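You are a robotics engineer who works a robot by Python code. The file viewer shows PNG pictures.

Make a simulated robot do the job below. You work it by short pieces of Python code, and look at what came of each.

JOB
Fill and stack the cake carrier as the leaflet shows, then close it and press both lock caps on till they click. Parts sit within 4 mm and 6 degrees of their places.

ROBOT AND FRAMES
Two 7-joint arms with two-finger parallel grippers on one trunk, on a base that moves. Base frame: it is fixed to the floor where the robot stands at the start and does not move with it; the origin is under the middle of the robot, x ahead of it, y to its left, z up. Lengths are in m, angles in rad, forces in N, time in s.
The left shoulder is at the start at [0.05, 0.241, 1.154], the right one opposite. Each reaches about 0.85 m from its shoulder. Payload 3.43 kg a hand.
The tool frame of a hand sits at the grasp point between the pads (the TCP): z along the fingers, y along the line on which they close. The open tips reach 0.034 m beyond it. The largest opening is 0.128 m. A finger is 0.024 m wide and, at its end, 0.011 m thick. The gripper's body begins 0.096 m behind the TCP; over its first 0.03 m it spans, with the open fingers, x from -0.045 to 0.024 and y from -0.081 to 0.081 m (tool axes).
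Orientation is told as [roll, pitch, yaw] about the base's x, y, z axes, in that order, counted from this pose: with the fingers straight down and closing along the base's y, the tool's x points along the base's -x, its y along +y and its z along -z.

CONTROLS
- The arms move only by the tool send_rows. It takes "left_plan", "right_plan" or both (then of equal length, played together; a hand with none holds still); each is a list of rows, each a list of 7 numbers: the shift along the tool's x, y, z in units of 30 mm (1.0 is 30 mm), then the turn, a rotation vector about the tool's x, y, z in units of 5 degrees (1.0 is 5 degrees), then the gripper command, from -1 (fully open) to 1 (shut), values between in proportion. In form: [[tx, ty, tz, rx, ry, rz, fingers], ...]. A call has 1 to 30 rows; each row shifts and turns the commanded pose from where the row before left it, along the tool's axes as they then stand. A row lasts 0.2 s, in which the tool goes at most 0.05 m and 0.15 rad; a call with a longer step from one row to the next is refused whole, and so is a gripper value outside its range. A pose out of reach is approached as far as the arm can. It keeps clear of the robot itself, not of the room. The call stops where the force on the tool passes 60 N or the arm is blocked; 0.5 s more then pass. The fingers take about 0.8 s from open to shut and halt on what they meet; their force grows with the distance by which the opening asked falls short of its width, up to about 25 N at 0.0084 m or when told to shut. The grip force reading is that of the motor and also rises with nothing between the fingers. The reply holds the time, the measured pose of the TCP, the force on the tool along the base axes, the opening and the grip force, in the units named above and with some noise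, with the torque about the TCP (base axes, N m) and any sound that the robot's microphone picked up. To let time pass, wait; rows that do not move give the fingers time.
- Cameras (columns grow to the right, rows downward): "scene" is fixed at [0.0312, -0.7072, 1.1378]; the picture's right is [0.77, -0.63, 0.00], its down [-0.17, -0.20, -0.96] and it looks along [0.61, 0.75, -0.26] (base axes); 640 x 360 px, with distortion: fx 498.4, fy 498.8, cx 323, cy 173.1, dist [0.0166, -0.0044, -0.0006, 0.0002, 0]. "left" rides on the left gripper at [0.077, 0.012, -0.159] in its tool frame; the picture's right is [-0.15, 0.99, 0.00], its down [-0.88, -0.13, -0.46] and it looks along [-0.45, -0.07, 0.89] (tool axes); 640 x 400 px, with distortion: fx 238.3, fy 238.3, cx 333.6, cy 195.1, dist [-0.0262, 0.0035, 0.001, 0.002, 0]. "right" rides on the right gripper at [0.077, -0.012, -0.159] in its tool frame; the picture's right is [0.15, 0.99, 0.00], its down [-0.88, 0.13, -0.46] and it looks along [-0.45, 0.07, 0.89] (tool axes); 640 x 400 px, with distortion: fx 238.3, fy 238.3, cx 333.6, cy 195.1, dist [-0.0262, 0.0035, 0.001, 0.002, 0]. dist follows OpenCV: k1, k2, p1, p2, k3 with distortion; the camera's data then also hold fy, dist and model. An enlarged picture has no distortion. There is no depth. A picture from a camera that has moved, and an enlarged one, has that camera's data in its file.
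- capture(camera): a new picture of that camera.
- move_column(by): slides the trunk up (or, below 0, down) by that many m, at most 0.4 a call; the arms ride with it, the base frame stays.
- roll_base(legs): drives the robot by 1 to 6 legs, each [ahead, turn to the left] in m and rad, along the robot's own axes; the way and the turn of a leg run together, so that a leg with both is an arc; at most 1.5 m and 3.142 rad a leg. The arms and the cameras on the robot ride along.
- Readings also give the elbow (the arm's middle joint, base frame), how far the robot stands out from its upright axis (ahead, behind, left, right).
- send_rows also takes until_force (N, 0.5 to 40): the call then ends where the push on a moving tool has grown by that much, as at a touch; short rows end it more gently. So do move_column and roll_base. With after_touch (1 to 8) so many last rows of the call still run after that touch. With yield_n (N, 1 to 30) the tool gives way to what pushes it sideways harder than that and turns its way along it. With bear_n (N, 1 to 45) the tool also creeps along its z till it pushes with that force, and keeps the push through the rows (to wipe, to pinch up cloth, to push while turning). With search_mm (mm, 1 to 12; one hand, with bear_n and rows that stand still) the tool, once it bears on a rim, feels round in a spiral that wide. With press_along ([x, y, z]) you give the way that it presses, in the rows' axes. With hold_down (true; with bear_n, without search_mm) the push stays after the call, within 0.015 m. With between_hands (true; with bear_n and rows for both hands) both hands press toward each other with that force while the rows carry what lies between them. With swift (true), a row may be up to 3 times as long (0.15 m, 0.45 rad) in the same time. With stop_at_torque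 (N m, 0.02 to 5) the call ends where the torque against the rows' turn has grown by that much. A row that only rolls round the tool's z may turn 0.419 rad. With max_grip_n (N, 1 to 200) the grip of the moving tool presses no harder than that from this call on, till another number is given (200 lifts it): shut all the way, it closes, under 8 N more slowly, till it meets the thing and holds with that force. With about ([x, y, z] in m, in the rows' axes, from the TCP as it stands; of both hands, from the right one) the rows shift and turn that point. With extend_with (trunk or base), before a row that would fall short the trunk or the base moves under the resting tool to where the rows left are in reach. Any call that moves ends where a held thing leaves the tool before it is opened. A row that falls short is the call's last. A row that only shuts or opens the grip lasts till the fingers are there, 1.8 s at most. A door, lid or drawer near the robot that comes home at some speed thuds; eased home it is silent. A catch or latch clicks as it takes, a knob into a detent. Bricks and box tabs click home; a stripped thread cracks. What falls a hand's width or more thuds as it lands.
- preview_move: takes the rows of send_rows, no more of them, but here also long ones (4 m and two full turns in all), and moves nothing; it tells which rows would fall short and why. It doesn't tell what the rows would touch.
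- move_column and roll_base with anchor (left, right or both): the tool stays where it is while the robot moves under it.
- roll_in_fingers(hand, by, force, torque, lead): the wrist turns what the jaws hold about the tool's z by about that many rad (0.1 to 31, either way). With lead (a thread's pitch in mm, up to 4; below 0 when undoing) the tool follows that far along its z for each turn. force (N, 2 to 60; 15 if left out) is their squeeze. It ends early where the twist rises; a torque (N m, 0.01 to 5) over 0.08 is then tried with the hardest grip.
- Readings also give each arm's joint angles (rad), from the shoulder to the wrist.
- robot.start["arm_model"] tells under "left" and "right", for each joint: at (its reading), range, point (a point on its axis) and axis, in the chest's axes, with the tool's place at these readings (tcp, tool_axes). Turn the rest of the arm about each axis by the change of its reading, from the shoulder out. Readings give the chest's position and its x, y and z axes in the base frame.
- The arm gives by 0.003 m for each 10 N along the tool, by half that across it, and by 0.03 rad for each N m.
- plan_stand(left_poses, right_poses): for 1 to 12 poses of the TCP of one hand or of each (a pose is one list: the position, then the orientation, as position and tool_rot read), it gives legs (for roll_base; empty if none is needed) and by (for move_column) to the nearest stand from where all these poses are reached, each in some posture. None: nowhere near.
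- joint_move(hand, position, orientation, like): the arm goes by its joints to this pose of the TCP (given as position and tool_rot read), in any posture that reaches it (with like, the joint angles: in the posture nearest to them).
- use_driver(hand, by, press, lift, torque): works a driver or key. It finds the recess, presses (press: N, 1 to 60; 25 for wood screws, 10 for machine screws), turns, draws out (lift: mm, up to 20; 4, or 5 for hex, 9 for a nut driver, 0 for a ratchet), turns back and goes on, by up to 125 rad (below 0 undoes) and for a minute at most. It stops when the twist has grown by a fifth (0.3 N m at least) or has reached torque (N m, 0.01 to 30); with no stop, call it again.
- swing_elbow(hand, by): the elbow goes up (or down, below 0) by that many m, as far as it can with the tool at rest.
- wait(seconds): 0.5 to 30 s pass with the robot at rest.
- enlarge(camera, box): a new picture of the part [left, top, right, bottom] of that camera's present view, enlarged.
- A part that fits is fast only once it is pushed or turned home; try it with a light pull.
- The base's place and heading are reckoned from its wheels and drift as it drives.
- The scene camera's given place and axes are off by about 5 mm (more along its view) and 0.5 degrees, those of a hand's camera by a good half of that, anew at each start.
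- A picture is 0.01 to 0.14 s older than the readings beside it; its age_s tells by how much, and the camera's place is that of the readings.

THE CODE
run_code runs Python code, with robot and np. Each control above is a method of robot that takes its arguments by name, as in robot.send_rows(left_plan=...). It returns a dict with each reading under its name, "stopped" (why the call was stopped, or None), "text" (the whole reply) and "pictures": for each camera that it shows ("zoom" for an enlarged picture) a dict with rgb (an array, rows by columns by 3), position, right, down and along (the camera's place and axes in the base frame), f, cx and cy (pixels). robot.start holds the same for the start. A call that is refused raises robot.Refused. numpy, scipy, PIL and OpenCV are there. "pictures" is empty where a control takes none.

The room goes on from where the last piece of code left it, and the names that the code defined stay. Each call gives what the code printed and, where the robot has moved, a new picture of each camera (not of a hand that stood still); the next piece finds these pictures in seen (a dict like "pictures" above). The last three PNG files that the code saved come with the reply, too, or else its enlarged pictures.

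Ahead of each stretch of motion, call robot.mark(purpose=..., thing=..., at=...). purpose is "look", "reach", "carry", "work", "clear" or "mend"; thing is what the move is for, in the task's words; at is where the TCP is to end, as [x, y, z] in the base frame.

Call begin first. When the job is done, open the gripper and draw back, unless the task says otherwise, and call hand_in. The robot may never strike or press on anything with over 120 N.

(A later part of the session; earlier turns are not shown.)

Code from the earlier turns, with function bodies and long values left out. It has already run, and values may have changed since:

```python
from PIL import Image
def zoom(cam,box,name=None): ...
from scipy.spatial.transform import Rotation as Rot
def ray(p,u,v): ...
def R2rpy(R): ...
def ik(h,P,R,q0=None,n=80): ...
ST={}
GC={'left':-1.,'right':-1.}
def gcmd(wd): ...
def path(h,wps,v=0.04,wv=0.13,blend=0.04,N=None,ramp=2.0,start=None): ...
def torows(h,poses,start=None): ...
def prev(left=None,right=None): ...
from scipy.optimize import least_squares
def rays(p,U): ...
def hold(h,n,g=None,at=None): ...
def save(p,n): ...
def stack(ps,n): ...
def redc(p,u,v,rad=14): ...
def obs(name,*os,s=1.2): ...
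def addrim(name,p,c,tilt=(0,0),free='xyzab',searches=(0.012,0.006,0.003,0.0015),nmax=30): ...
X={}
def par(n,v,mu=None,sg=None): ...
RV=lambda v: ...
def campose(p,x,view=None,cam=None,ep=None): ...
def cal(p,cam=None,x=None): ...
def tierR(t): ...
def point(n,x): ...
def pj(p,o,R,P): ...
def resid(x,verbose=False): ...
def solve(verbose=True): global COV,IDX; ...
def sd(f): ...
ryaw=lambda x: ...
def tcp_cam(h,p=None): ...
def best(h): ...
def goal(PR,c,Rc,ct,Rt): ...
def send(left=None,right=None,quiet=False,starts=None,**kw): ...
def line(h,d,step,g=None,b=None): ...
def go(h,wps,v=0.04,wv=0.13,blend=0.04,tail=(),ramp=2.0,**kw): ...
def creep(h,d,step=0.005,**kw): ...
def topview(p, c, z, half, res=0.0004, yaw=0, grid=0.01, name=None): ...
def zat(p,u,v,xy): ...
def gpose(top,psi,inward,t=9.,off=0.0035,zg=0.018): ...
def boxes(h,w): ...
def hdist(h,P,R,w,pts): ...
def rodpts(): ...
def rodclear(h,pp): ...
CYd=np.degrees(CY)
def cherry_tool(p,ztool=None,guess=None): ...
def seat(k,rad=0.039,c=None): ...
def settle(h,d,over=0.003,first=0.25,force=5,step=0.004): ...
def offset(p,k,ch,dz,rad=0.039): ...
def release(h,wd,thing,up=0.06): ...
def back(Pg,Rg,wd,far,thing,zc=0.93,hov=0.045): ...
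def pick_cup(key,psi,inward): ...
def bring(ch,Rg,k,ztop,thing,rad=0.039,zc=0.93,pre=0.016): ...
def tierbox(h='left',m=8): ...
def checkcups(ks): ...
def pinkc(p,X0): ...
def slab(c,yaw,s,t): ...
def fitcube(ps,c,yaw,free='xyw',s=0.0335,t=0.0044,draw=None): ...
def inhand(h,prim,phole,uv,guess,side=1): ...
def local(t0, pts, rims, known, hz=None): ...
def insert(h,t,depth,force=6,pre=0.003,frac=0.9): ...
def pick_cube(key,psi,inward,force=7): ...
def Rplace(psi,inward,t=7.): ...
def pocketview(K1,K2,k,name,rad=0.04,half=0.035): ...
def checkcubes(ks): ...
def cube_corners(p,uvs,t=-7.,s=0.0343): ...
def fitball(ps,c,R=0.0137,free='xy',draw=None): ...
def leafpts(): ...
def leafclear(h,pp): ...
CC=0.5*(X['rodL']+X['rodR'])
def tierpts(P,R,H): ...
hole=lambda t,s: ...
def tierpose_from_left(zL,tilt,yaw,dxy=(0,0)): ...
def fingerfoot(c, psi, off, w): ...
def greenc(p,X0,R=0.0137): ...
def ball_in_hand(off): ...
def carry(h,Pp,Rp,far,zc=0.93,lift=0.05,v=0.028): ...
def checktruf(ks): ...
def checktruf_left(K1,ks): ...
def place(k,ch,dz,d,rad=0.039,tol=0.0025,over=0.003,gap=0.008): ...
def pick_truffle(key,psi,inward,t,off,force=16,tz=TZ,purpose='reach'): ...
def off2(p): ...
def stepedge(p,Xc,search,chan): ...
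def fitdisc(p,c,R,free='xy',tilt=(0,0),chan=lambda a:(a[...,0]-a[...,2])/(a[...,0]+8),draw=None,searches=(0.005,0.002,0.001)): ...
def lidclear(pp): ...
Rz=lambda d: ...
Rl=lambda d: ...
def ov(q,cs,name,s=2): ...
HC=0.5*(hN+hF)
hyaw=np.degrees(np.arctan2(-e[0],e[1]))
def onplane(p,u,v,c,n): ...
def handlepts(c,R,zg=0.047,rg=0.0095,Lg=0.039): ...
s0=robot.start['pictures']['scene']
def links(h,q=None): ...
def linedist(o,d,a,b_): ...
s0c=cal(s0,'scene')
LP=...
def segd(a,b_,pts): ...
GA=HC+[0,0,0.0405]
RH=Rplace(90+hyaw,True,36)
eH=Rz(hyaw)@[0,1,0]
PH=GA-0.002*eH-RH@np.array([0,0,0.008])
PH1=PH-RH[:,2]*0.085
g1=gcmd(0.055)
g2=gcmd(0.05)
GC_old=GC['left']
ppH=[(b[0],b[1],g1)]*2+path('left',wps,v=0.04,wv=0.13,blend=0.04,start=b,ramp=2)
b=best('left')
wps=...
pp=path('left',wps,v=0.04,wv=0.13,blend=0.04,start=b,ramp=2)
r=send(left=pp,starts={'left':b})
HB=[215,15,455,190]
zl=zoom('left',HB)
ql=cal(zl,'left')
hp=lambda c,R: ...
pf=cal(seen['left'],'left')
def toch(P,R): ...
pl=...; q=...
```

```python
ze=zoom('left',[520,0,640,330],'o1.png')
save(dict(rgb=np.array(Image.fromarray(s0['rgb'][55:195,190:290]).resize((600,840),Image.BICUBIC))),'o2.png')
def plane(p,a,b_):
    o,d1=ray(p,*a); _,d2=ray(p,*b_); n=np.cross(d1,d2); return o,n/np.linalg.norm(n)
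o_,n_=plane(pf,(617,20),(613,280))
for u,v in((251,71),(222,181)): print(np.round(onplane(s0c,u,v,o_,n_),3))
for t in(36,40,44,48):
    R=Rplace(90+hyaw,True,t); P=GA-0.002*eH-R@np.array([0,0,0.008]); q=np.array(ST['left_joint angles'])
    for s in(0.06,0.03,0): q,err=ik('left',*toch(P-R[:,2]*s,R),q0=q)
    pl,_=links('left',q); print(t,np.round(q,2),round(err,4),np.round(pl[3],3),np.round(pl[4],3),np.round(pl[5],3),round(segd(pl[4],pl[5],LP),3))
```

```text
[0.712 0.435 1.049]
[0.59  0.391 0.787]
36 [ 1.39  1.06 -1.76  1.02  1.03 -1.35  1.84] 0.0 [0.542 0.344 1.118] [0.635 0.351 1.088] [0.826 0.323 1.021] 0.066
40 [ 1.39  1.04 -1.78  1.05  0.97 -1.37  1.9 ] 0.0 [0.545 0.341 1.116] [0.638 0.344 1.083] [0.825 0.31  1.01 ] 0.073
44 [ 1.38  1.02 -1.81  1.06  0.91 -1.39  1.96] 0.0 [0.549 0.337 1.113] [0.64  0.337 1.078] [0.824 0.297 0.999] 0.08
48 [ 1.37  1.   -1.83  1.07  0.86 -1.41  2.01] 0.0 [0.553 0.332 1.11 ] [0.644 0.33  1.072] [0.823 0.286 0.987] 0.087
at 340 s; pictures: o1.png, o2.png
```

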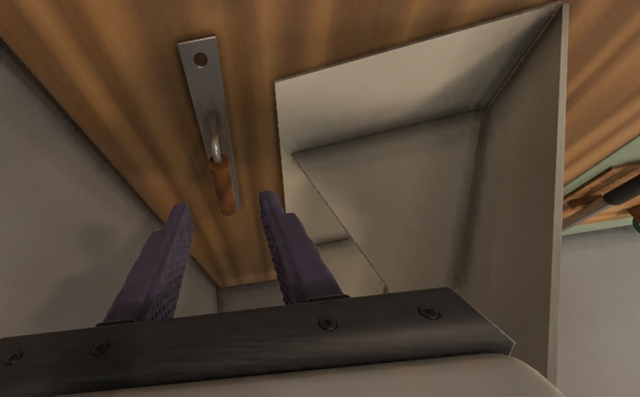

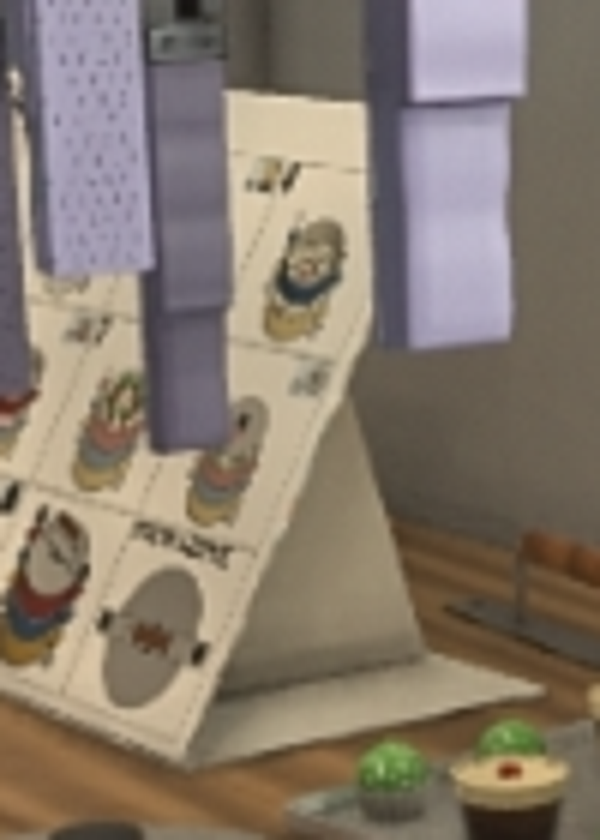

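```python
cp=lambda x,y:(190+(x+.5)/6-.5,55+(y+.5)/6-.5)
E0=onplane(s0c,*cp(190,760),o_,n_); E1=onplane(s0c,*cp(358,385),o_,n_); E2=onplane(s0c,*cp(482,110),o_,n_); print(E0,E1,E2)
wv_=np.array([-0.075,1,0]); 
LP=np.array([E0+(E2-E0)*s+wv_*dy for s in np.linspace(0,1,40) for dy in np.linspace(0,0.38,20)]+[[0.764-0.064*s,0.485,0.783+0.22*s] for s in np.linspace(0,1,20)])
print('now',hdist('left',*best('left'),0.05,LP).min())
pl,_=links('left'); print('now forearm',segd(pl[4],pl[5],LP),segd(pl[5],pl[6],LP))
for t in(36,40,44,48,52):
    R=Rplace(90+hyaw,True,t); P=GA-0.002*eH-R@np.array([0,0,0.008]); q=np.array(ST['left_joint angles']); hd=[]
    for s in(0.06,0.03,0): q,err=ik('left',*toch(P-R[:,2]*s,R),q0=q); hd.append(hdist('left',P-R[:,2]*s,R,0.05,LP).min())
    pl,_=links('left',q); print(t,np.round(q,2),round(err,4),np.round(pl[4],3),np.round(pl[5],3),'forearm',round(segd(pl[4],pl[5],LP),3),'wrist',round(segd(pl[5],pl[6],LP),3),'hand',np.round(hd,3))
ov(pf,[(LP,(255,0,255))],'o1.png')
```

```text
[0.5884 0.3924 0.7861] [0.6764 0.3929 0.9344] [0.7424 0.393  1.0451]
now 0.03534910348153104
now forearm 0.10745520430256032 0.1167267624666073
36 [ 1.39  1.06 -1.76  1.02  1.03 -1.35  1.84] 0.0 [0.635 0.351 1.088] [0.826 0.323 1.021] forearm 0.057 wrist 0.11 hand [0.038 0.042 0.039]
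40 [ 1.39  1.04 -1.78  1.05  0.97 -1.37  1.9 ] 0.0 [0.638 0.344 1.083] [0.825 0.31  1.01 ] forearm 0.067 wrist 0.12 hand [0.047 0.048 0.039]
44 [ 1.38  1.02 -1.81  1.06  0.91 -1.39  1.96] 0.0 [0.64  0.337 1.078] [0.824 0.297 0.999] forearm 0.075 wrist 0.129 hand [0.056 0.049 0.039]
48 [ 1.37  1.   -1.83  1.07  0.86 -1.41  2.01] 0.0 [0.644 0.33  1.072] [0.823 0.286 0.987] forearm 0.083 wrist 0.138 hand [0.062 0.049 0.039]
52 [ 1.36  0.98 -1.86  1.06  0.81 -1.44  2.06] 0.0 [0.647 0.323 1.065] [0.823 0.275 0.974] forearm 0.09 wrist 0.146 hand [0.063 0.049 0.039]
at 340 s; pictures: o1.png
```

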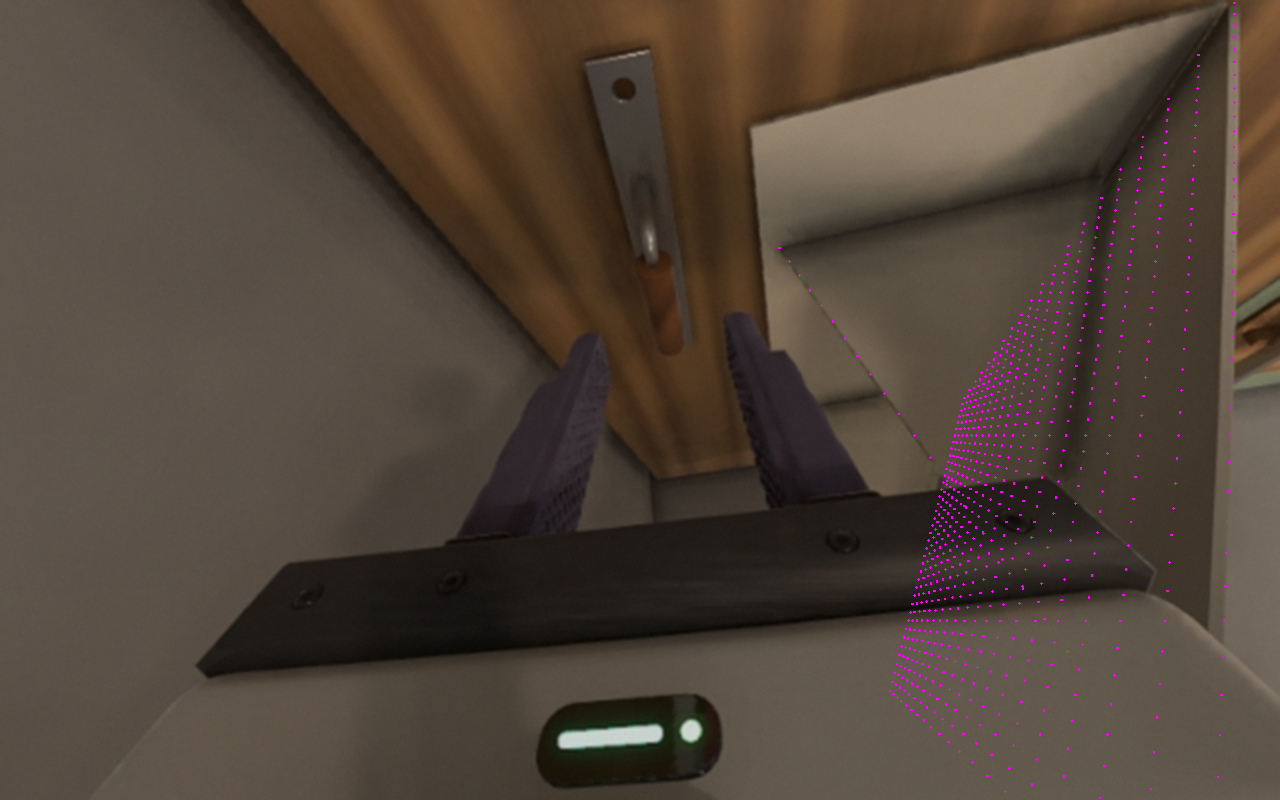

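```python
def leafpts(): return LP
TL=48; RH=Rplace(90+hyaw,True,TL); HC2=HC+[0.0005,-0.001,-0.0005]; GA=HC2+[0,0,0.0405]
PH=GA-0.002*eH-RH@np.array([0,0,0.008])
ch=RH.T@(HC2-PH)   # bar top centre in tool frame
Rh=lambda psi: Rplace(psi,True,TL)
psiE=CYd-90; PE=np.r_[CC[:2],0.9825+0.003+0.012]-Rh(psiE)@ch; print(ch,PE)
b=best('left')
ppin=path('left',[(PH-RH[:,2]*0.04,RH,gcmd(0.045)),(PH,RH,gcmd(0.04))],v=0.025,wv=0.08,blend=0.03,start=b,ramp=2)
wc=[(PH+[0,-0.012,0.035],RH),((0.825,0.33,0.925),Rh(85)),((0.80,0.17,1.0),Rh(50)),((0.76,-0.02,1.07),Rh(-5)),((0.70,-0.20,1.075),Rh(-60)),(PE+[0,0,0.025],Rh(psiE)),(PE,Rh(psiE))]
ppc=path('left',wc,v=0.035,wv=0.11,blend=0.04,start=(PH,RH),ramp=2.5)
print(len(ppin),len(ppc),leafclear('left',ppin),leafclear('left',ppc),rodclear('left',ppc))
def hworld(P,R): 
    Rw=R@RH.T@Rz(hyaw); return hp(P+R@ch,Rw)
from scipy.spatial import cKDTree
print('handle-leaf',min(cKDTree(LP).query(hworld(p,R))[0].min() for p,R,g in ppc),'handle-rods',min(cKDTree(rodpts()).query(hworld(p,R))[0].min() for p,R,g in ppc),'max x',max(hworld(p,R)[:,0].max() for p,R,g in ppc))
prev(left=ppin[1::2]+[ppin[-1]]+ppc[1::2]+[ppc[-1]])
q=np.array(ST['left_joint angles'])
for i,(p,R,g) in enumerate(ppin+ppc):
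    q,err=ik('left',*toch(p,R),q0=q); pl,_=links('left',q)
    if i%3==0: print(i,np.round(q,2),round(err,4),np.round(pl[3],3),round(segd(pl[4],pl[5],LP),3))
```

```text
[0.0288 0.     0.0366] [ 0.6847 -0.2862  1.0434]
6 34 0.0379 0.0413 0.0601
handle-leaf 0.05992027591997696 handle-rods 0.01592675436242246 max x 0.892477287209936
22 rows: every row is in reach
0 [ 1.53  1.09 -1.74  1.25  1.   -1.58  1.9 ] 0.0001 [0.537 0.351 1.142] 0.107
3 [ 1.41  1.01 -1.83  1.14  0.86 -1.48  2.02] 0.0 [0.552 0.334 1.117] 0.094
6 [ 1.38  1.01 -1.83  1.08  0.85 -1.43  2.01] 0.0 [0.553 0.333 1.112] 0.085
9 [ 1.51  1.02 -1.81  1.32  0.86 -1.67  2.06] 0.0 [0.554 0.335 1.135] 0.13
12 [ 1.6   0.97 -1.77  1.59  0.88 -1.86  2.12] 0.0 [0.564 0.324 1.152] 0.181
15 [ 1.68  0.96 -1.75  1.88  0.88 -1.91  2.06] 0.0 [0.567 0.32  1.169] 0.221
18 [ 1.74  0.92 -1.71  2.08  0.9  -1.88  1.94] 0.0 [0.573 0.311 1.184] 0.253
21 [ 1.8   0.89 -1.67  2.21  0.92 -1.78  1.79] 0.0 [0.575 0.305 1.196] 0.276
24 [ 1.84  0.86 -1.61  2.27  0.97 -1.64  1.61] 0.0 [0.578 0.299 1.208] 0.294
27 [ 1.84  0.84 -1.56  2.28  1.02 -1.45  1.4 ] 0.0 [0.581 0.293 1.211] 0.303
30 [ 1.82  0.8  -1.53  2.25  1.09 -1.23  1.16] 0.0 [0.589 0.282 1.208] 0.306
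33 [ 1.78  0.72 -1.51  2.15  1.22 -1.03  0.84] 0.0 [0.602 0.261 1.204] 0.312
36 [ 1.73  0.57 -1.5   1.95  1.45 -0.88  0.42] 0.0 [0.622 0.216 1.197] 0.335
39 [ 1.66  0.47 -1.51  1.83  1.53 -0.82  0.19] 0.0001 [0.633 0.186 1.177] 0.345
at 340 s; pictures: scene
```

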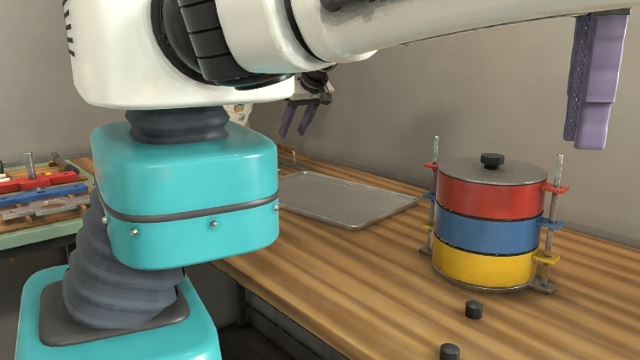

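```python
robot.mark(purpose='reach',thing='handle bar',at=list(map(float,PH)))
r=send(left=ppin,starts={'left':b}); pl,_=links('left'); print(ST['left_elbow'],segd(pl[4],pl[5],LP))
HB=[200,0,470,230]
zl=zoom('left',HB); ql=cal(zl,'left'); ov(ql,[(hp(HC2,Rz(hyaw)),(0,255,0))],'o1.png')
zsc=zoom('scene',[235,100,335,175],'o2.png'); b=best('left'); print(b[1].T@(GA-b[0]))
```

```text
t 341.4 stopped: None
  left [0.8367, 0.4599, 0.8251] [ -0.46 -48.19  86.75] F [-0.1, 0.0, 0.2] M [-0.02, -0.02, 0.03] w 0.0399 0.1 q [1.349, 0.99, -1.826, 1.051, 0.848, -1.4, 2.019]
   ["left joints allow a turn about the tool's z of: [5.061, -1.047]"]
[0.5533, 0.3323, 1.111] 0.08458985121857164
[-0.0036  0.0021  0.0071]
at 341 s; pictures: scene, left, o1.png, o2.png
```

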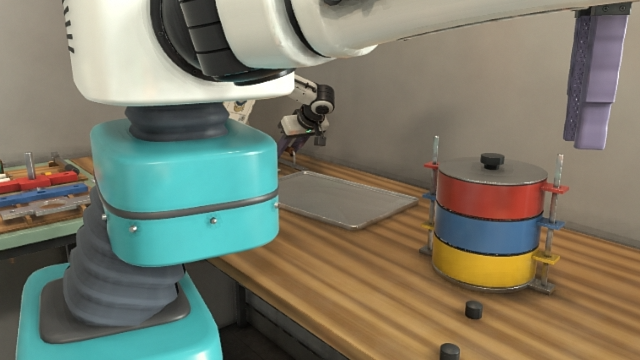

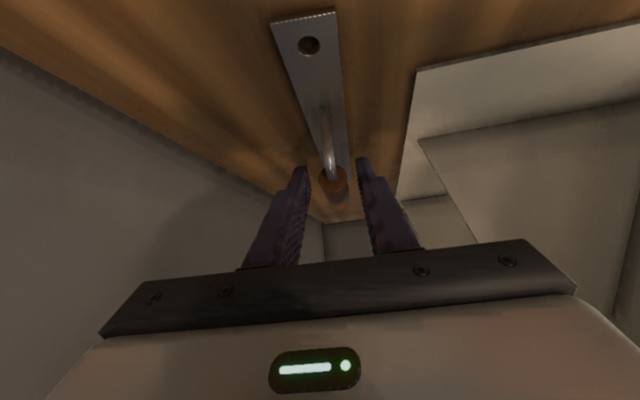

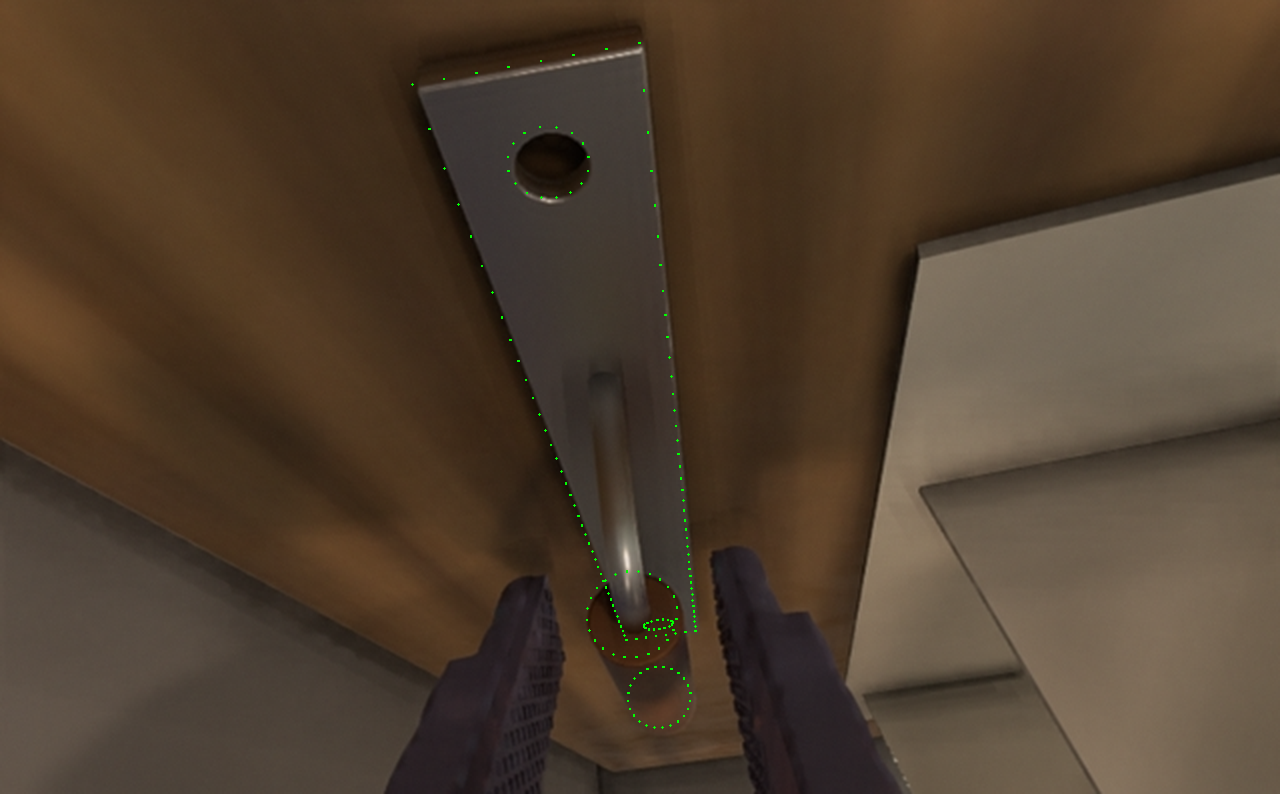

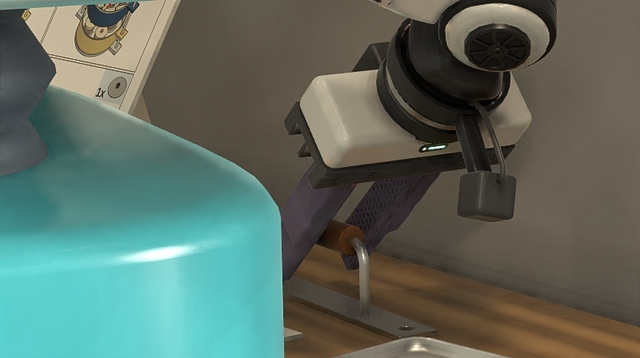

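```python
print(X['fing'])
def fit_handle(obs,c0,rv0,free=(0,1,2,3,4,5),prior=None):
    # obs: (pic,local point,u,v)
    x0=np.r_[c0,rv0]
    def res(v):
        x=x0.copy(); x[list(free)]=v; R=RV(x[3:]); out=[]
        for p,l,u,w in obs:
            o,d=ray(p,u,w); Q=x[:3]+R@np.array(l)-o; out+=list((Q-d*(Q@d))*1000)
        if prior is not None: out+=list(prior(x))
        return np.array(out)
    s=least_squares(res,x0[list(free)],x_scale=np.array([.001]*3+[.01]*3)[list(free)]); x=x0.copy(); x[list(free)]=s.x
    return x,np.round(np.linalg.norm(s.fun[:3*len(obs)].reshape(-1,3),axis=1),2)
h2=lambda x,y:((x+.5)/2-.5,(y+.5)/2-.5)
obs=[(ql,(0,-0.095,0),*h2(552,167)),(ql,(0.013,-0.108,0),*h2(419,91)),(ql,(-0.013,-0.108,0),*h2(645,50)),(ql,(0,-0.035,0.0405),*h2(635,619)),(ql,(0,0.035,0.0405),*h2(663,702))]
x,rs=fit_handle(obs,HC2,[0,0,np.radians(hyaw)],free=(0,1,2,5)); print(x[:3],np.degrees(x[3:]),rs)
Pc,Rc=tcp_cam('left',zl); g_=x[:3]+[0,0,0.0405]; print('grip in tool',Rc.T@(g_-Pc), 'axis',Rc.T@RV(x[3:])[:,1], np.degrees(R2rpy(Rc)))
tips=[Pc+Rc@np.array([sx*0.012,sy*0.02,z]) for sx in(-1,1) for sy in(-1,1) for z in np.linspace(-0.04,0.034,12)]
ov(ql,[(hp(x[:3],RV(x[3:])),(0,255,0)),(np.array(tips),(255,0,255))],'o1.png')
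```

```text
[0.0116 0.0651 0.0335]
[0.8347 0.4672 0.7839] [ 0.     0.    -3.511] [0.32 0.28 0.18 0.21 0.22]
grip in tool [-0.0045  0.0032  0.006 ] axis [-0.6673  0.0024  0.7448] [ -0.4573 -48.1421  86.6917]
at 341 s; pictures: o1.png
```

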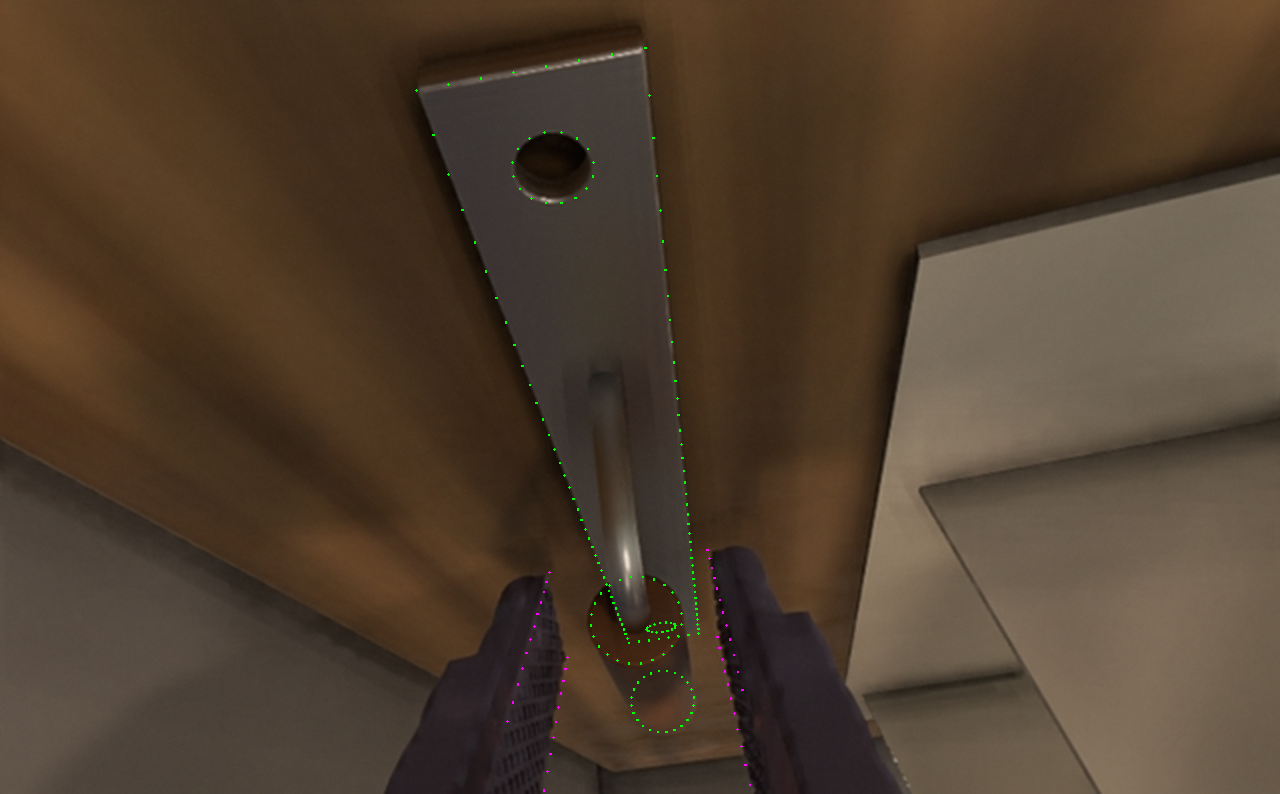

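```python
b=best('left'); d=b[1]@np.array([-0.004,0.003,0.002]); robot.mark(purpose='reach',thing='handle bar',at=list(map(float,b[0]+d)))
r=send(left=[(b[0]+d,b[1],gcmd(0.028))],starts={'left':b})
zl=zoom('left',HB); ql=cal(zl,'left'); ov(ql,[(hp(x[:3],RV(x[3:])),(0,255,0))],'o1.png')
```

```text
t 342.1 stopped: None
  left [0.8341, 0.4658, 0.8293] [ -0.46 -48.19  86.75] F [-0.4, -0.1, 0.7] M [-0.03, 0.01, 0.01] w 0.0275 0.0 q [1.353, 1.007, -1.826, 1.063, 0.845, -1.398, 2.016]
   ["left joints allow a turn about the tool's z of: [5.061, -1.047]"]
at 342 s; pictures: scene, left, o1.png
```

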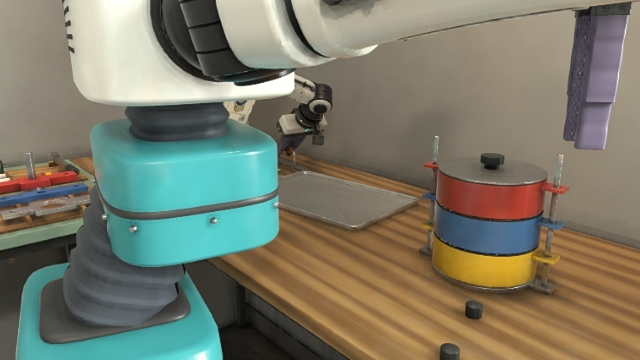

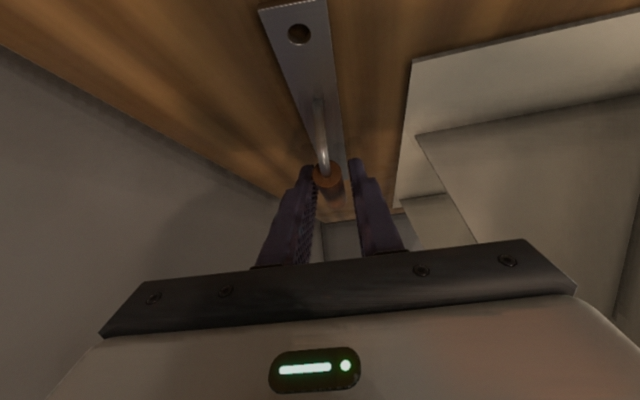

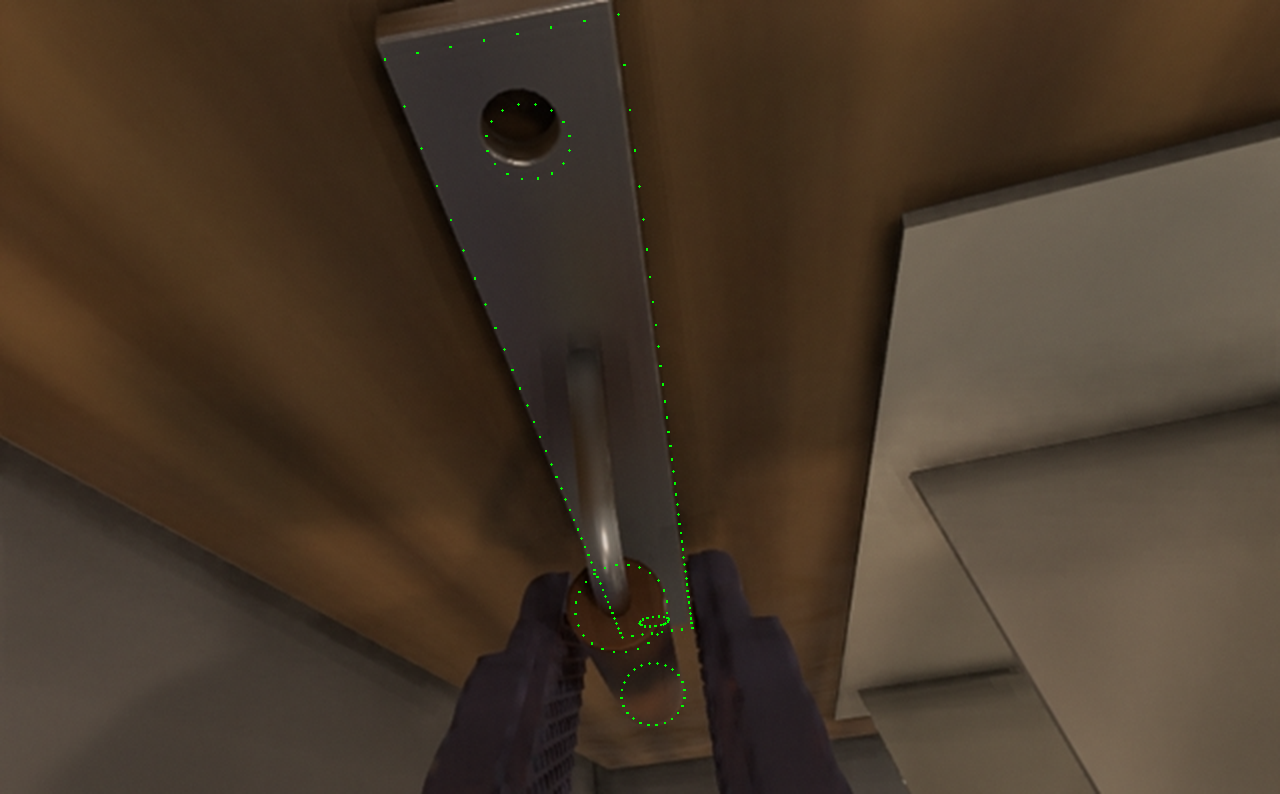

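```python
obs=[(ql,(0,-0.095,0),*h2(521,126)),(ql,(0.013,-0.108,0),*h2(379,42)),(ql,(-0.013,-0.108,0),*h2(611,2)),(ql,(0,-0.035,0.0405),*h2(616,604)),(ql,(0,0.035,0.0405),*h2(650,695))]
x,rs=fit_handle(obs,HC2,[0,0,np.radians(hyaw)],free=(0,1,2,5)); print(x[:3],np.degrees(x[3:]),rs)
Pc,Rc=tcp_cam('left',zl); gt=Rc.T@(x[:3]+[0,0,0.0405]-Pc); print('grip in tool',gt, 'axis',Rc.T@RV(x[3:])[:,1], np.degrees(R2rpy(Rc)))
HPRE=zl; chPRE=Rc.T@(x[:3]-Pc); RhPRE=Rc.T@RV(x[3:])
if abs(gt[1])<0.0015:
    r=send(left=hold('left',1,1.0),max_grip_n=200)
    zl=zoom('left',HB); ql=cal(zl,'left'); Pc,Rc=tcp_cam('left',zl); ov(ql,[(hp(Pc+Rc@chPRE,Rc@RhPRE),(0,255,0))],'o1.png')
```

```text
[0.8353 0.4652 0.784 ] [ 0.      0.     -3.7281] [0.47 0.44 0.5  0.32 0.46]
grip in tool [-0.0002  0.0003  0.0035] axis [-0.6673  0.0005  0.7448] [ -0.3396 -48.1407  86.4984]
t 342.9 stopped: None
  left [0.8341, 0.4658, 0.8293] [ -0.46 -48.19  86.75] F [0.08, -0.1, 0.16] M [0.05, -0.01, 0.03] w 0.0174 24.9 q [1.353, 1.007, -1.826, 1.063, 0.845, -1.398, 2.016]
   ["left joints allow a turn about the tool's z of: [5.061, -1.047]"]
at 343 s; pictures: scene, left, o1.png
```

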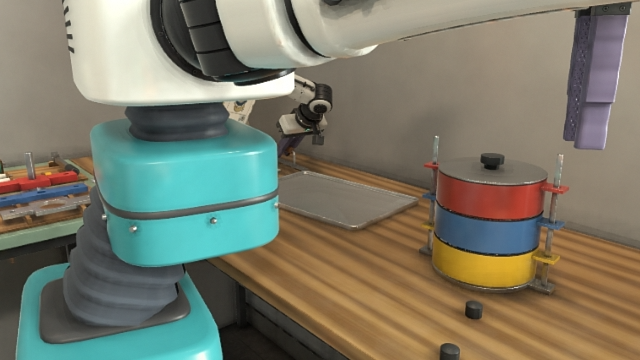

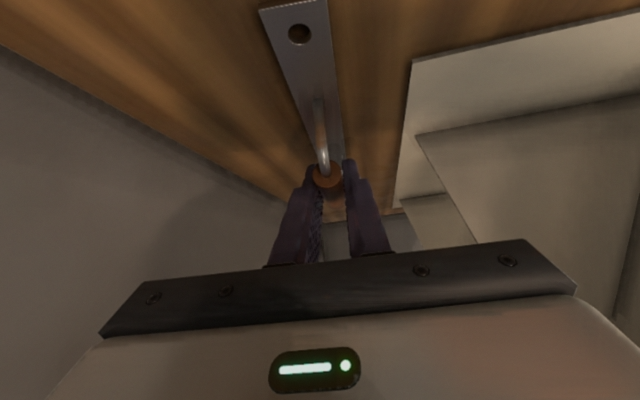

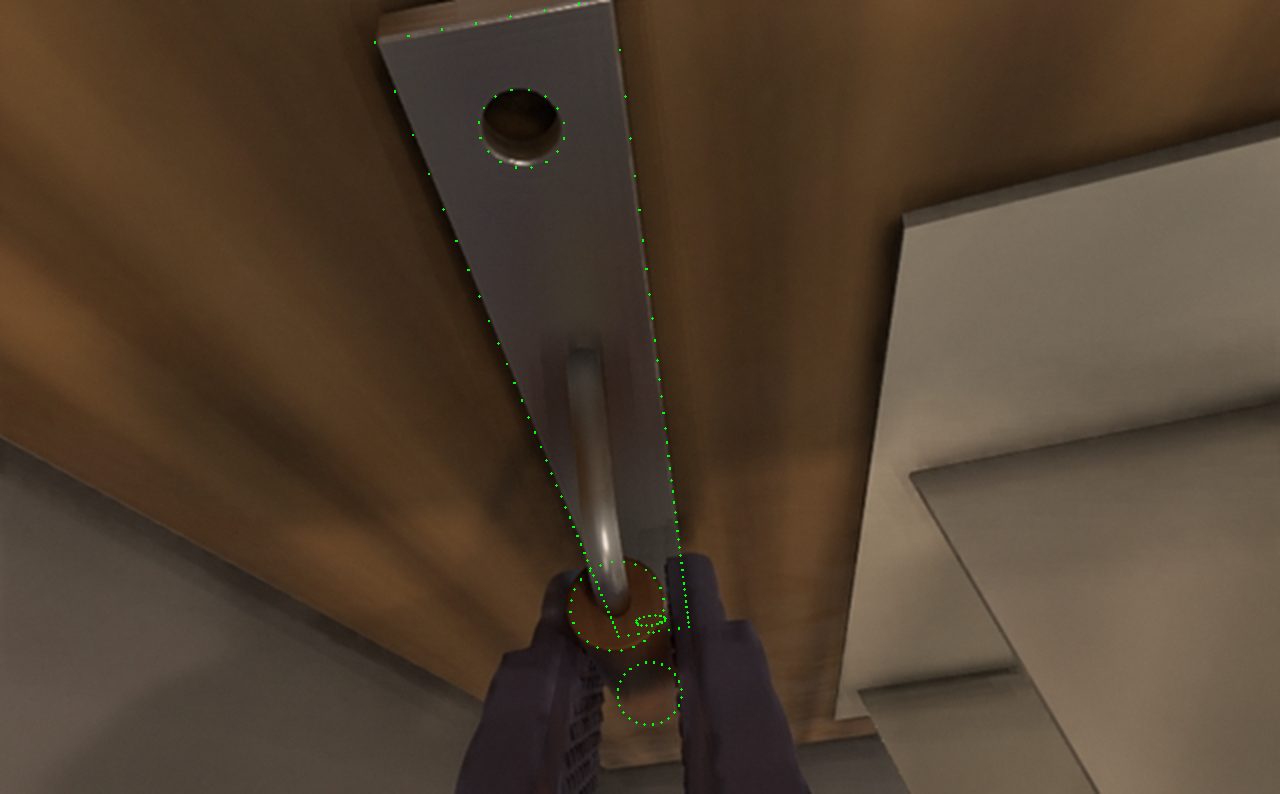

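```python
HG=zl; b=best('left'); ch=chPRE.copy(); Rht=RhPRE.copy()
Rhy=lambda yaw: Rz(yaw)@Rht.T      # tool orientation giving a level bar of this yaw
y0=np.degrees(Rot.from_matrix(b[1]@Rht).as_rotvec()[2]); yE=CYd-180
PE=np.r_[CC[:2],0.9825+0.003+0.016]-Rhy(yE)@ch
wc=[(b[0]+[0,-0.012,0.035],b[1]),((0.825,0.33,0.925),Rhy(-5)),((0.80,0.17,1.0),Rhy(-40)),((0.76,-0.02,1.07),Rhy(-95)),((0.70,-0.20,1.078),Rhy(-150)),(PE+[0,0,0.022],Rhy(yE)),(PE,Rhy(yE))]
ppc=path('left',wc,v=0.038,wv=0.125,blend=0.04,start=b,ramp=2.5)
hw=lambda P,R: hp(P+R@ch,R@Rht)
print(y0,len(ppc),leafclear('left',ppc),rodclear('left',ppc),'handle-leaf',min(cKDTree(LP).query(hw(p,R))[0].min() for p,R,g in ppc),'handle-rods',min(cKDTree(rodpts()).query(hw(p,R))[0].min() for p,R,g in ppc),PE)
if len(ppc)>30: ppc=path('left',wc,v=0.038,wv=0.125,blend=0.04,start=b,ramp=2.5,N=30)
rows=np.array(torows('left',ppc,b)); print(np.linalg.norm(rows[:,:3],axis=1).max()*0.03,np.linalg.norm(rows[:,3:6],axis=1).max()*np.radians(5))
robot.mark(purpose='carry',thing='handle bar',at=list(map(float,np.r_[CC[:2],0.968]-Rhy(yE)@ch)))
r=send(left=ppc,starts={'left':b})
zl=zoom('left',HB); stack([HG,zl],'o1.png'); zs=zoom('scene',[410,95,590,195],'o2.png'); zr=zoom('right',[440,30,640,240],'o3.png')
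```

```text
-3.6288959357484885 31 0.0558 0.0676 handle-leaf 0.05960810793908297 handle-rods 0.0197600987983598 [ 0.6852 -0.2914  1.0442]
0.03854936177354671 0.1268071110971936
t 349.4 stopped: None
  left [0.6874, -0.2914, 1.0473] [ -0.92 -47.96 -80.44] F [-0.3, -0.5, -1.7] M [0.01, 0.0, 0.03] w 0.0174 24.5 q [1.644, 0.449, -1.501, 1.801, 1.532, -0.824, 0.182]
   ["left joints allow a turn about the tool's z of: [3.142, -2.793]"]
o1.png [397, 397]
at 349 s; pictures: scene, left, o1.png, o2.png, o3.png
```

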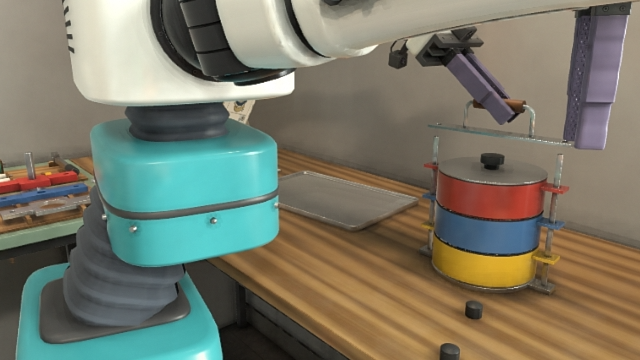

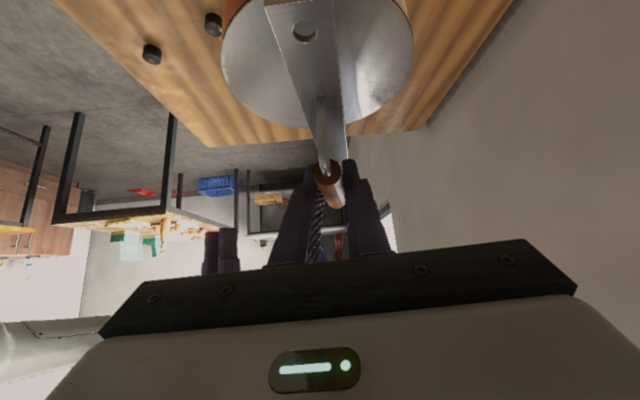

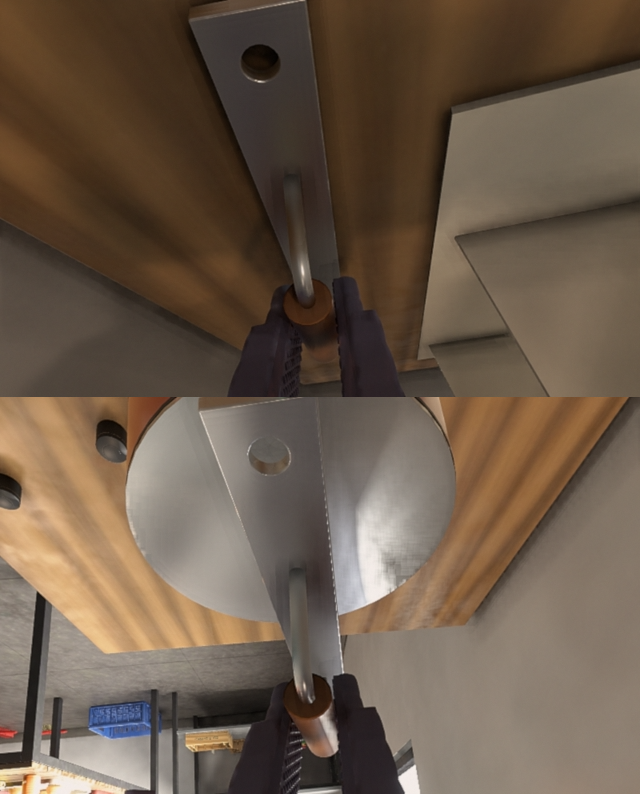

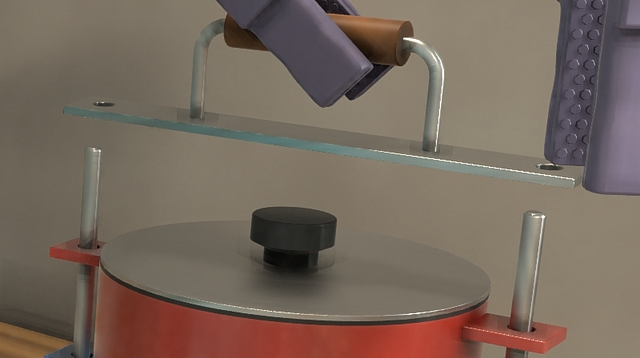

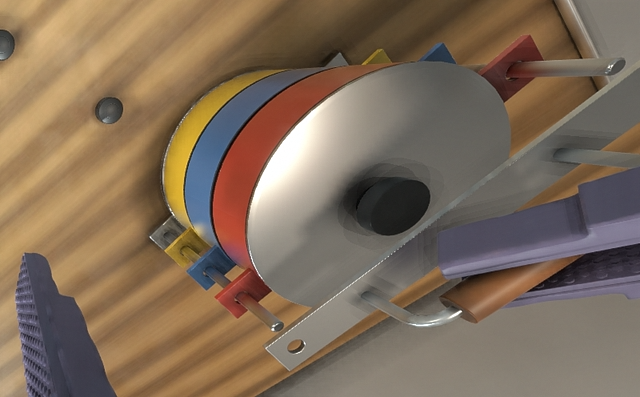

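```python
sA=zoom('scene',[415,118,465,146]); sB=zoom('scene',[535,133,585,161]); stack([sA,sB],'o1.png')
rA=zoom('right',[480,170,545,210]); rB=zoom('right',[590,45,640,90]); stack([rA,rB],'o2.png')
lA=zoom('left',[255,0,355,62],'o3.png')
```

```text
o1.png [358, 358]
o2.png [397, 397]
at 349 s; pictures: o1.png, o2.png, o3.png
```

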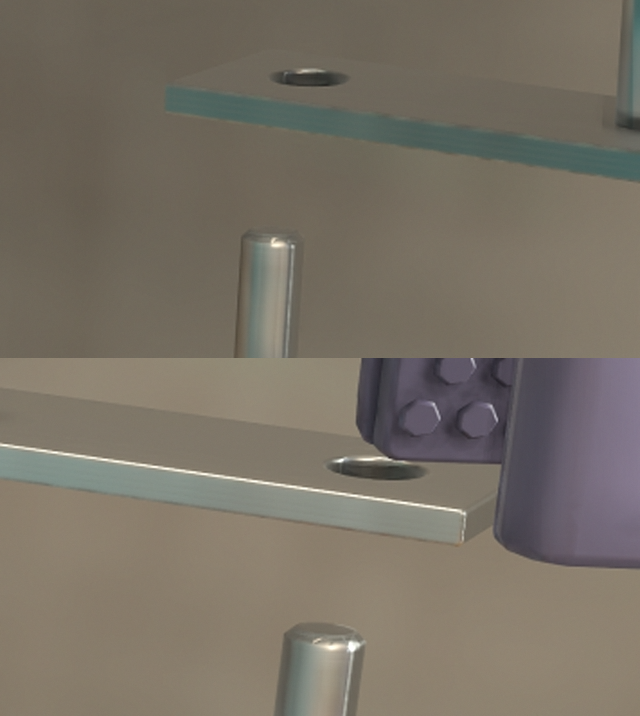

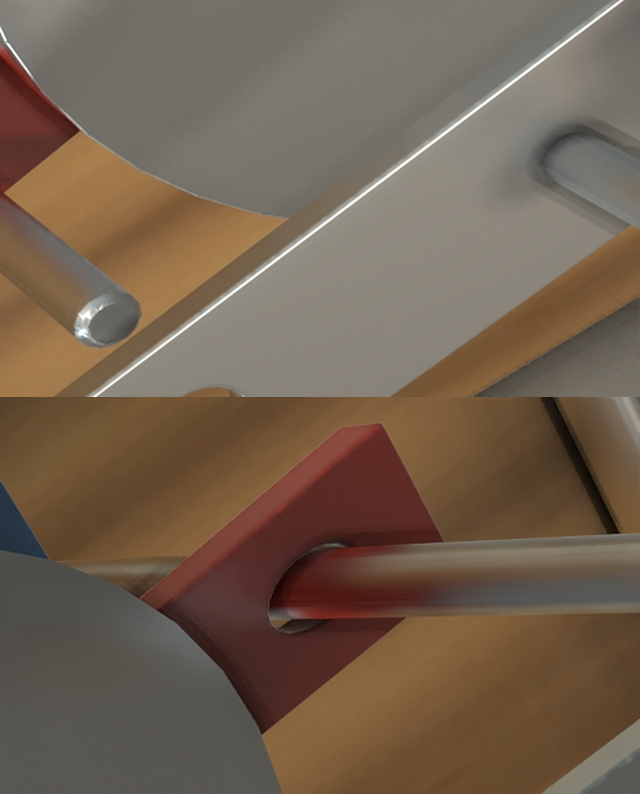

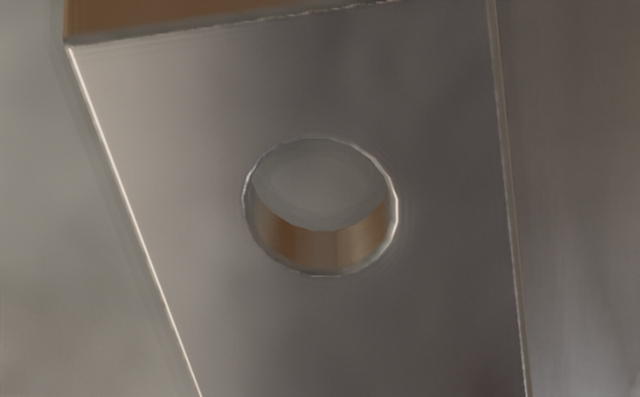

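```python
rA=zoom('right',[470,185,535,225],'o1.png'); rB=zoom('right',[560,30,640,130],'o2.png'); rC=zoom('right',[500,120,610,215],'o3.png')
```

```text
at 349 s; pictures: o1.png, o2.png, o3.png
```

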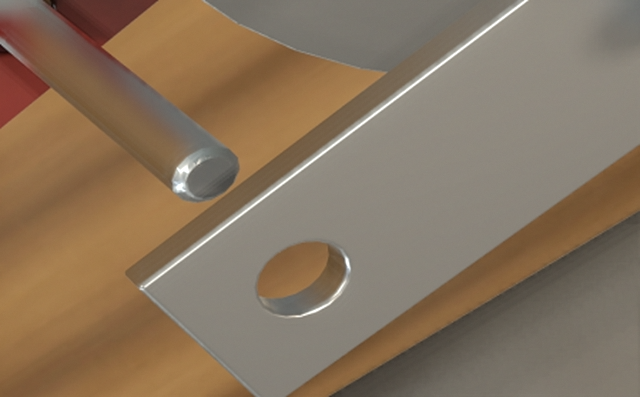

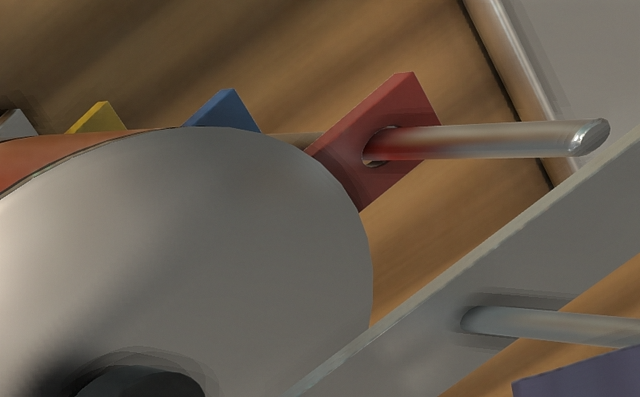

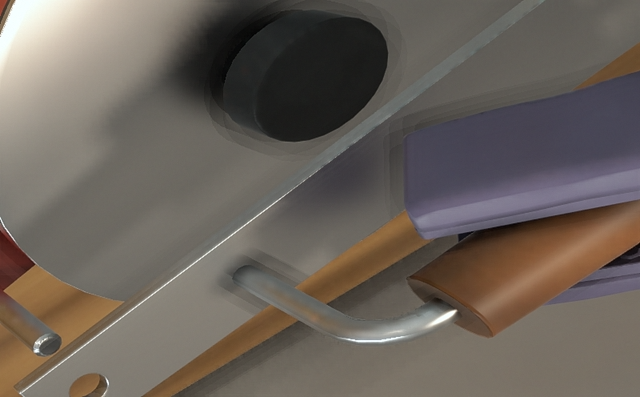

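```python
def fitH(obs,known,lines=(),x0=None,sig=dict(scene=0.001,right=0.002,left=0.002)):
    cams=list(sig); R0=Rz(yE)
    def un(v): return v[:3],RV(v[3:6])@R0,{c:v[6+3*i:9+3*i] for i,c in enumerate(cams)}
    def res(v):
        c,R,of=un(v); out=[]
        for p,cam,l,u,w,s in obs:
            o,d=ray(cal(p,cam),u,w); Q=c+R@np.array(l)-o-of[cam]; out+=list((Q-d*(Q@d))/s)
        for p,cam,Pk,u,w,s in known:
            o,d=ray(cal(p,cam),u,w); Q=Pk-o-of[cam]; out+=list((Q-d*(Q@d))/s)
        for p,cam,l,u,w,s in lines:
            o,d=ray(cal(p,cam),u,w); n=np.cross(d,R[:,1]); n/=np.linalg.norm(n); out.append((c+R@np.array(l)-o-of[cam])@n/s)
        for cam in cams: out+=list(of[cam]/sig[cam])
        return np.array(out)
    s=least_squares(res,np.r_[np.r_[CC[:2],1.0] if x0 is None else x0,np.zeros(3+3*len(cams))],x_scale=[.001]*3+[.01]*3+[.001]*3*len(cams)); c,R,of=un(s.x)
    n=len(obs)+len(known); print('res/sig',np.round(np.linalg.norm(s.fun[:3*n].reshape(-1,3),axis=1),1),np.round(s.fun[3*n:3*n+len(lines)],1),{k:np.round(v*1000,1) for k,v in of.items()})
    hl,hr=c+R@[0,-0.095,0],c+R@[0,0.095,0]; print('centre',c,'tilt/yaw err',np.degrees(s.x[3:6]),'\nrod-hole L',(X['rodL']-hl)*1000,'R',(X['rodR']-hr)*1000)
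    return c,R
s3=0.0003
obs=[(sA,'scene',(0,-0.095,0),309.5,77,s3),(sA,'scene',(0.013,-0.108,0),167,86,.0005),(sB,'scene',(0,0.095,0),377.5,109.5,s3),(sB,'scene',(0.013,0.108,0),463,153,.0005),
     (rA,'right',(0,0.095,0),304,279.5,s3),(rA,'right',(0.013,0.108,0),141,289,.0005),(rB,'right',(0,-0.05,0),478,320,.001),(rC,'right',(0,0.05,0),246,276,.001),(rC,'right',(0,0.035,0.0405),450,306,.0007),(zs,'scene',(0,0.035,0.0405),405,44,.0007),
     (lA,'left',(0,-0.095,0),321,206,s3),(lA,'left',(0.013,-0.108,0),68,45,.0005),(zl,'left',(0,-0.035,0.0405),308,697-397,.0007)]
known=[(sA,'scene',X['rodL'],272,235,s3),(sB,'scene',X['rodR'],325,273,s3),(rA,'right',X['rodR'],210,176,s3),(rB,'right',X['rodL'],592,137,.0005)]
lines=[(rA,'right',(0.013,0,0),527,0,.0004),(rA,'right',(-0.013,0,0),640,144,.0004),(rA,'right',(-0.013,0,0),290,396,.0004),(rB,'right',(-0.013,0,0),640,254,.0005),(rB,'right',(-0.013,0,0),443,396,.0005)]
c,R=fitH(obs,known,lines)
b=best('left'); print('from hand',b[0]+b[1]@ch, np.degrees(Rot.from_matrix(b[1]@Rht@Rz(yE).T).as_rotvec()))
```

```text
res/sig [0.6 1.2 0.2 0.9 0.3 0.3 0.5 0.2 0.7 1.2 0.6 0.8 0.8 0.6 0.7 0.3 0.3] [ 0.1 -0.8  0.1 -0.4  0.4] {'scene': array([-0.5, -0.4, -0. ]), 'right': array([ 0.9, -0.7,  0.3]), 'left': array([ 2. , -0.1, -0.8])}
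centre [ 0.6901 -0.2952  1.0007] tilt/yaw err [ 0.7581 -1.8095 -0.2011] 
rod-hole L [ -4.5856   0.9835 -19.3734] R [ -3.9372   1.3489 -17.5738]
from hand [ 0.6871 -0.2947  1.0039] [0.1305 0.3833 0.1288]
at 349 s; pictures: none, as the robot has not moved
```

```python
b=best('left'); ct=np.r_[c[:2]+0.92*(CC[:2]-c[:2]),0.9895]
Pt,Rt=goal(b,c,R,ct,Rz(yE))
r=send(left=path('left',[(Pt,Rt)],start=b,N=3,ramp=1),starts={'left':b})
sA=zoom('scene',[415,120,465,148]); sB=zoom('scene',[535,138,585,166]); stack([sA,sB],'o1.png')
rA=zoom('right',[470,180,535,220]); rB=zoom('right',[570,35,640,120]); stack([rA,rB],'o2.png')
lA=zoom('left',[255,0,355,62],'o3.png')
```

```text
t 350.4 stopped: None
  left [0.6855, -0.2903, 1.036] [ -3.67 -48.47 -78.04] F [0.4, -0.5, -1.4] M [0.0, -0.04, 0.0] w 0.0174 24.7 q [1.613, 0.461, -1.504, 1.81, 1.532, -0.801, 0.183]
   ["left joints allow a turn about the tool's z of: [3.142, -2.793]"]
o1.png [358, 358]
o2.png [397, 397]
at 350 s; pictures: scene, left, o1.png, o2.png, o3.png
```

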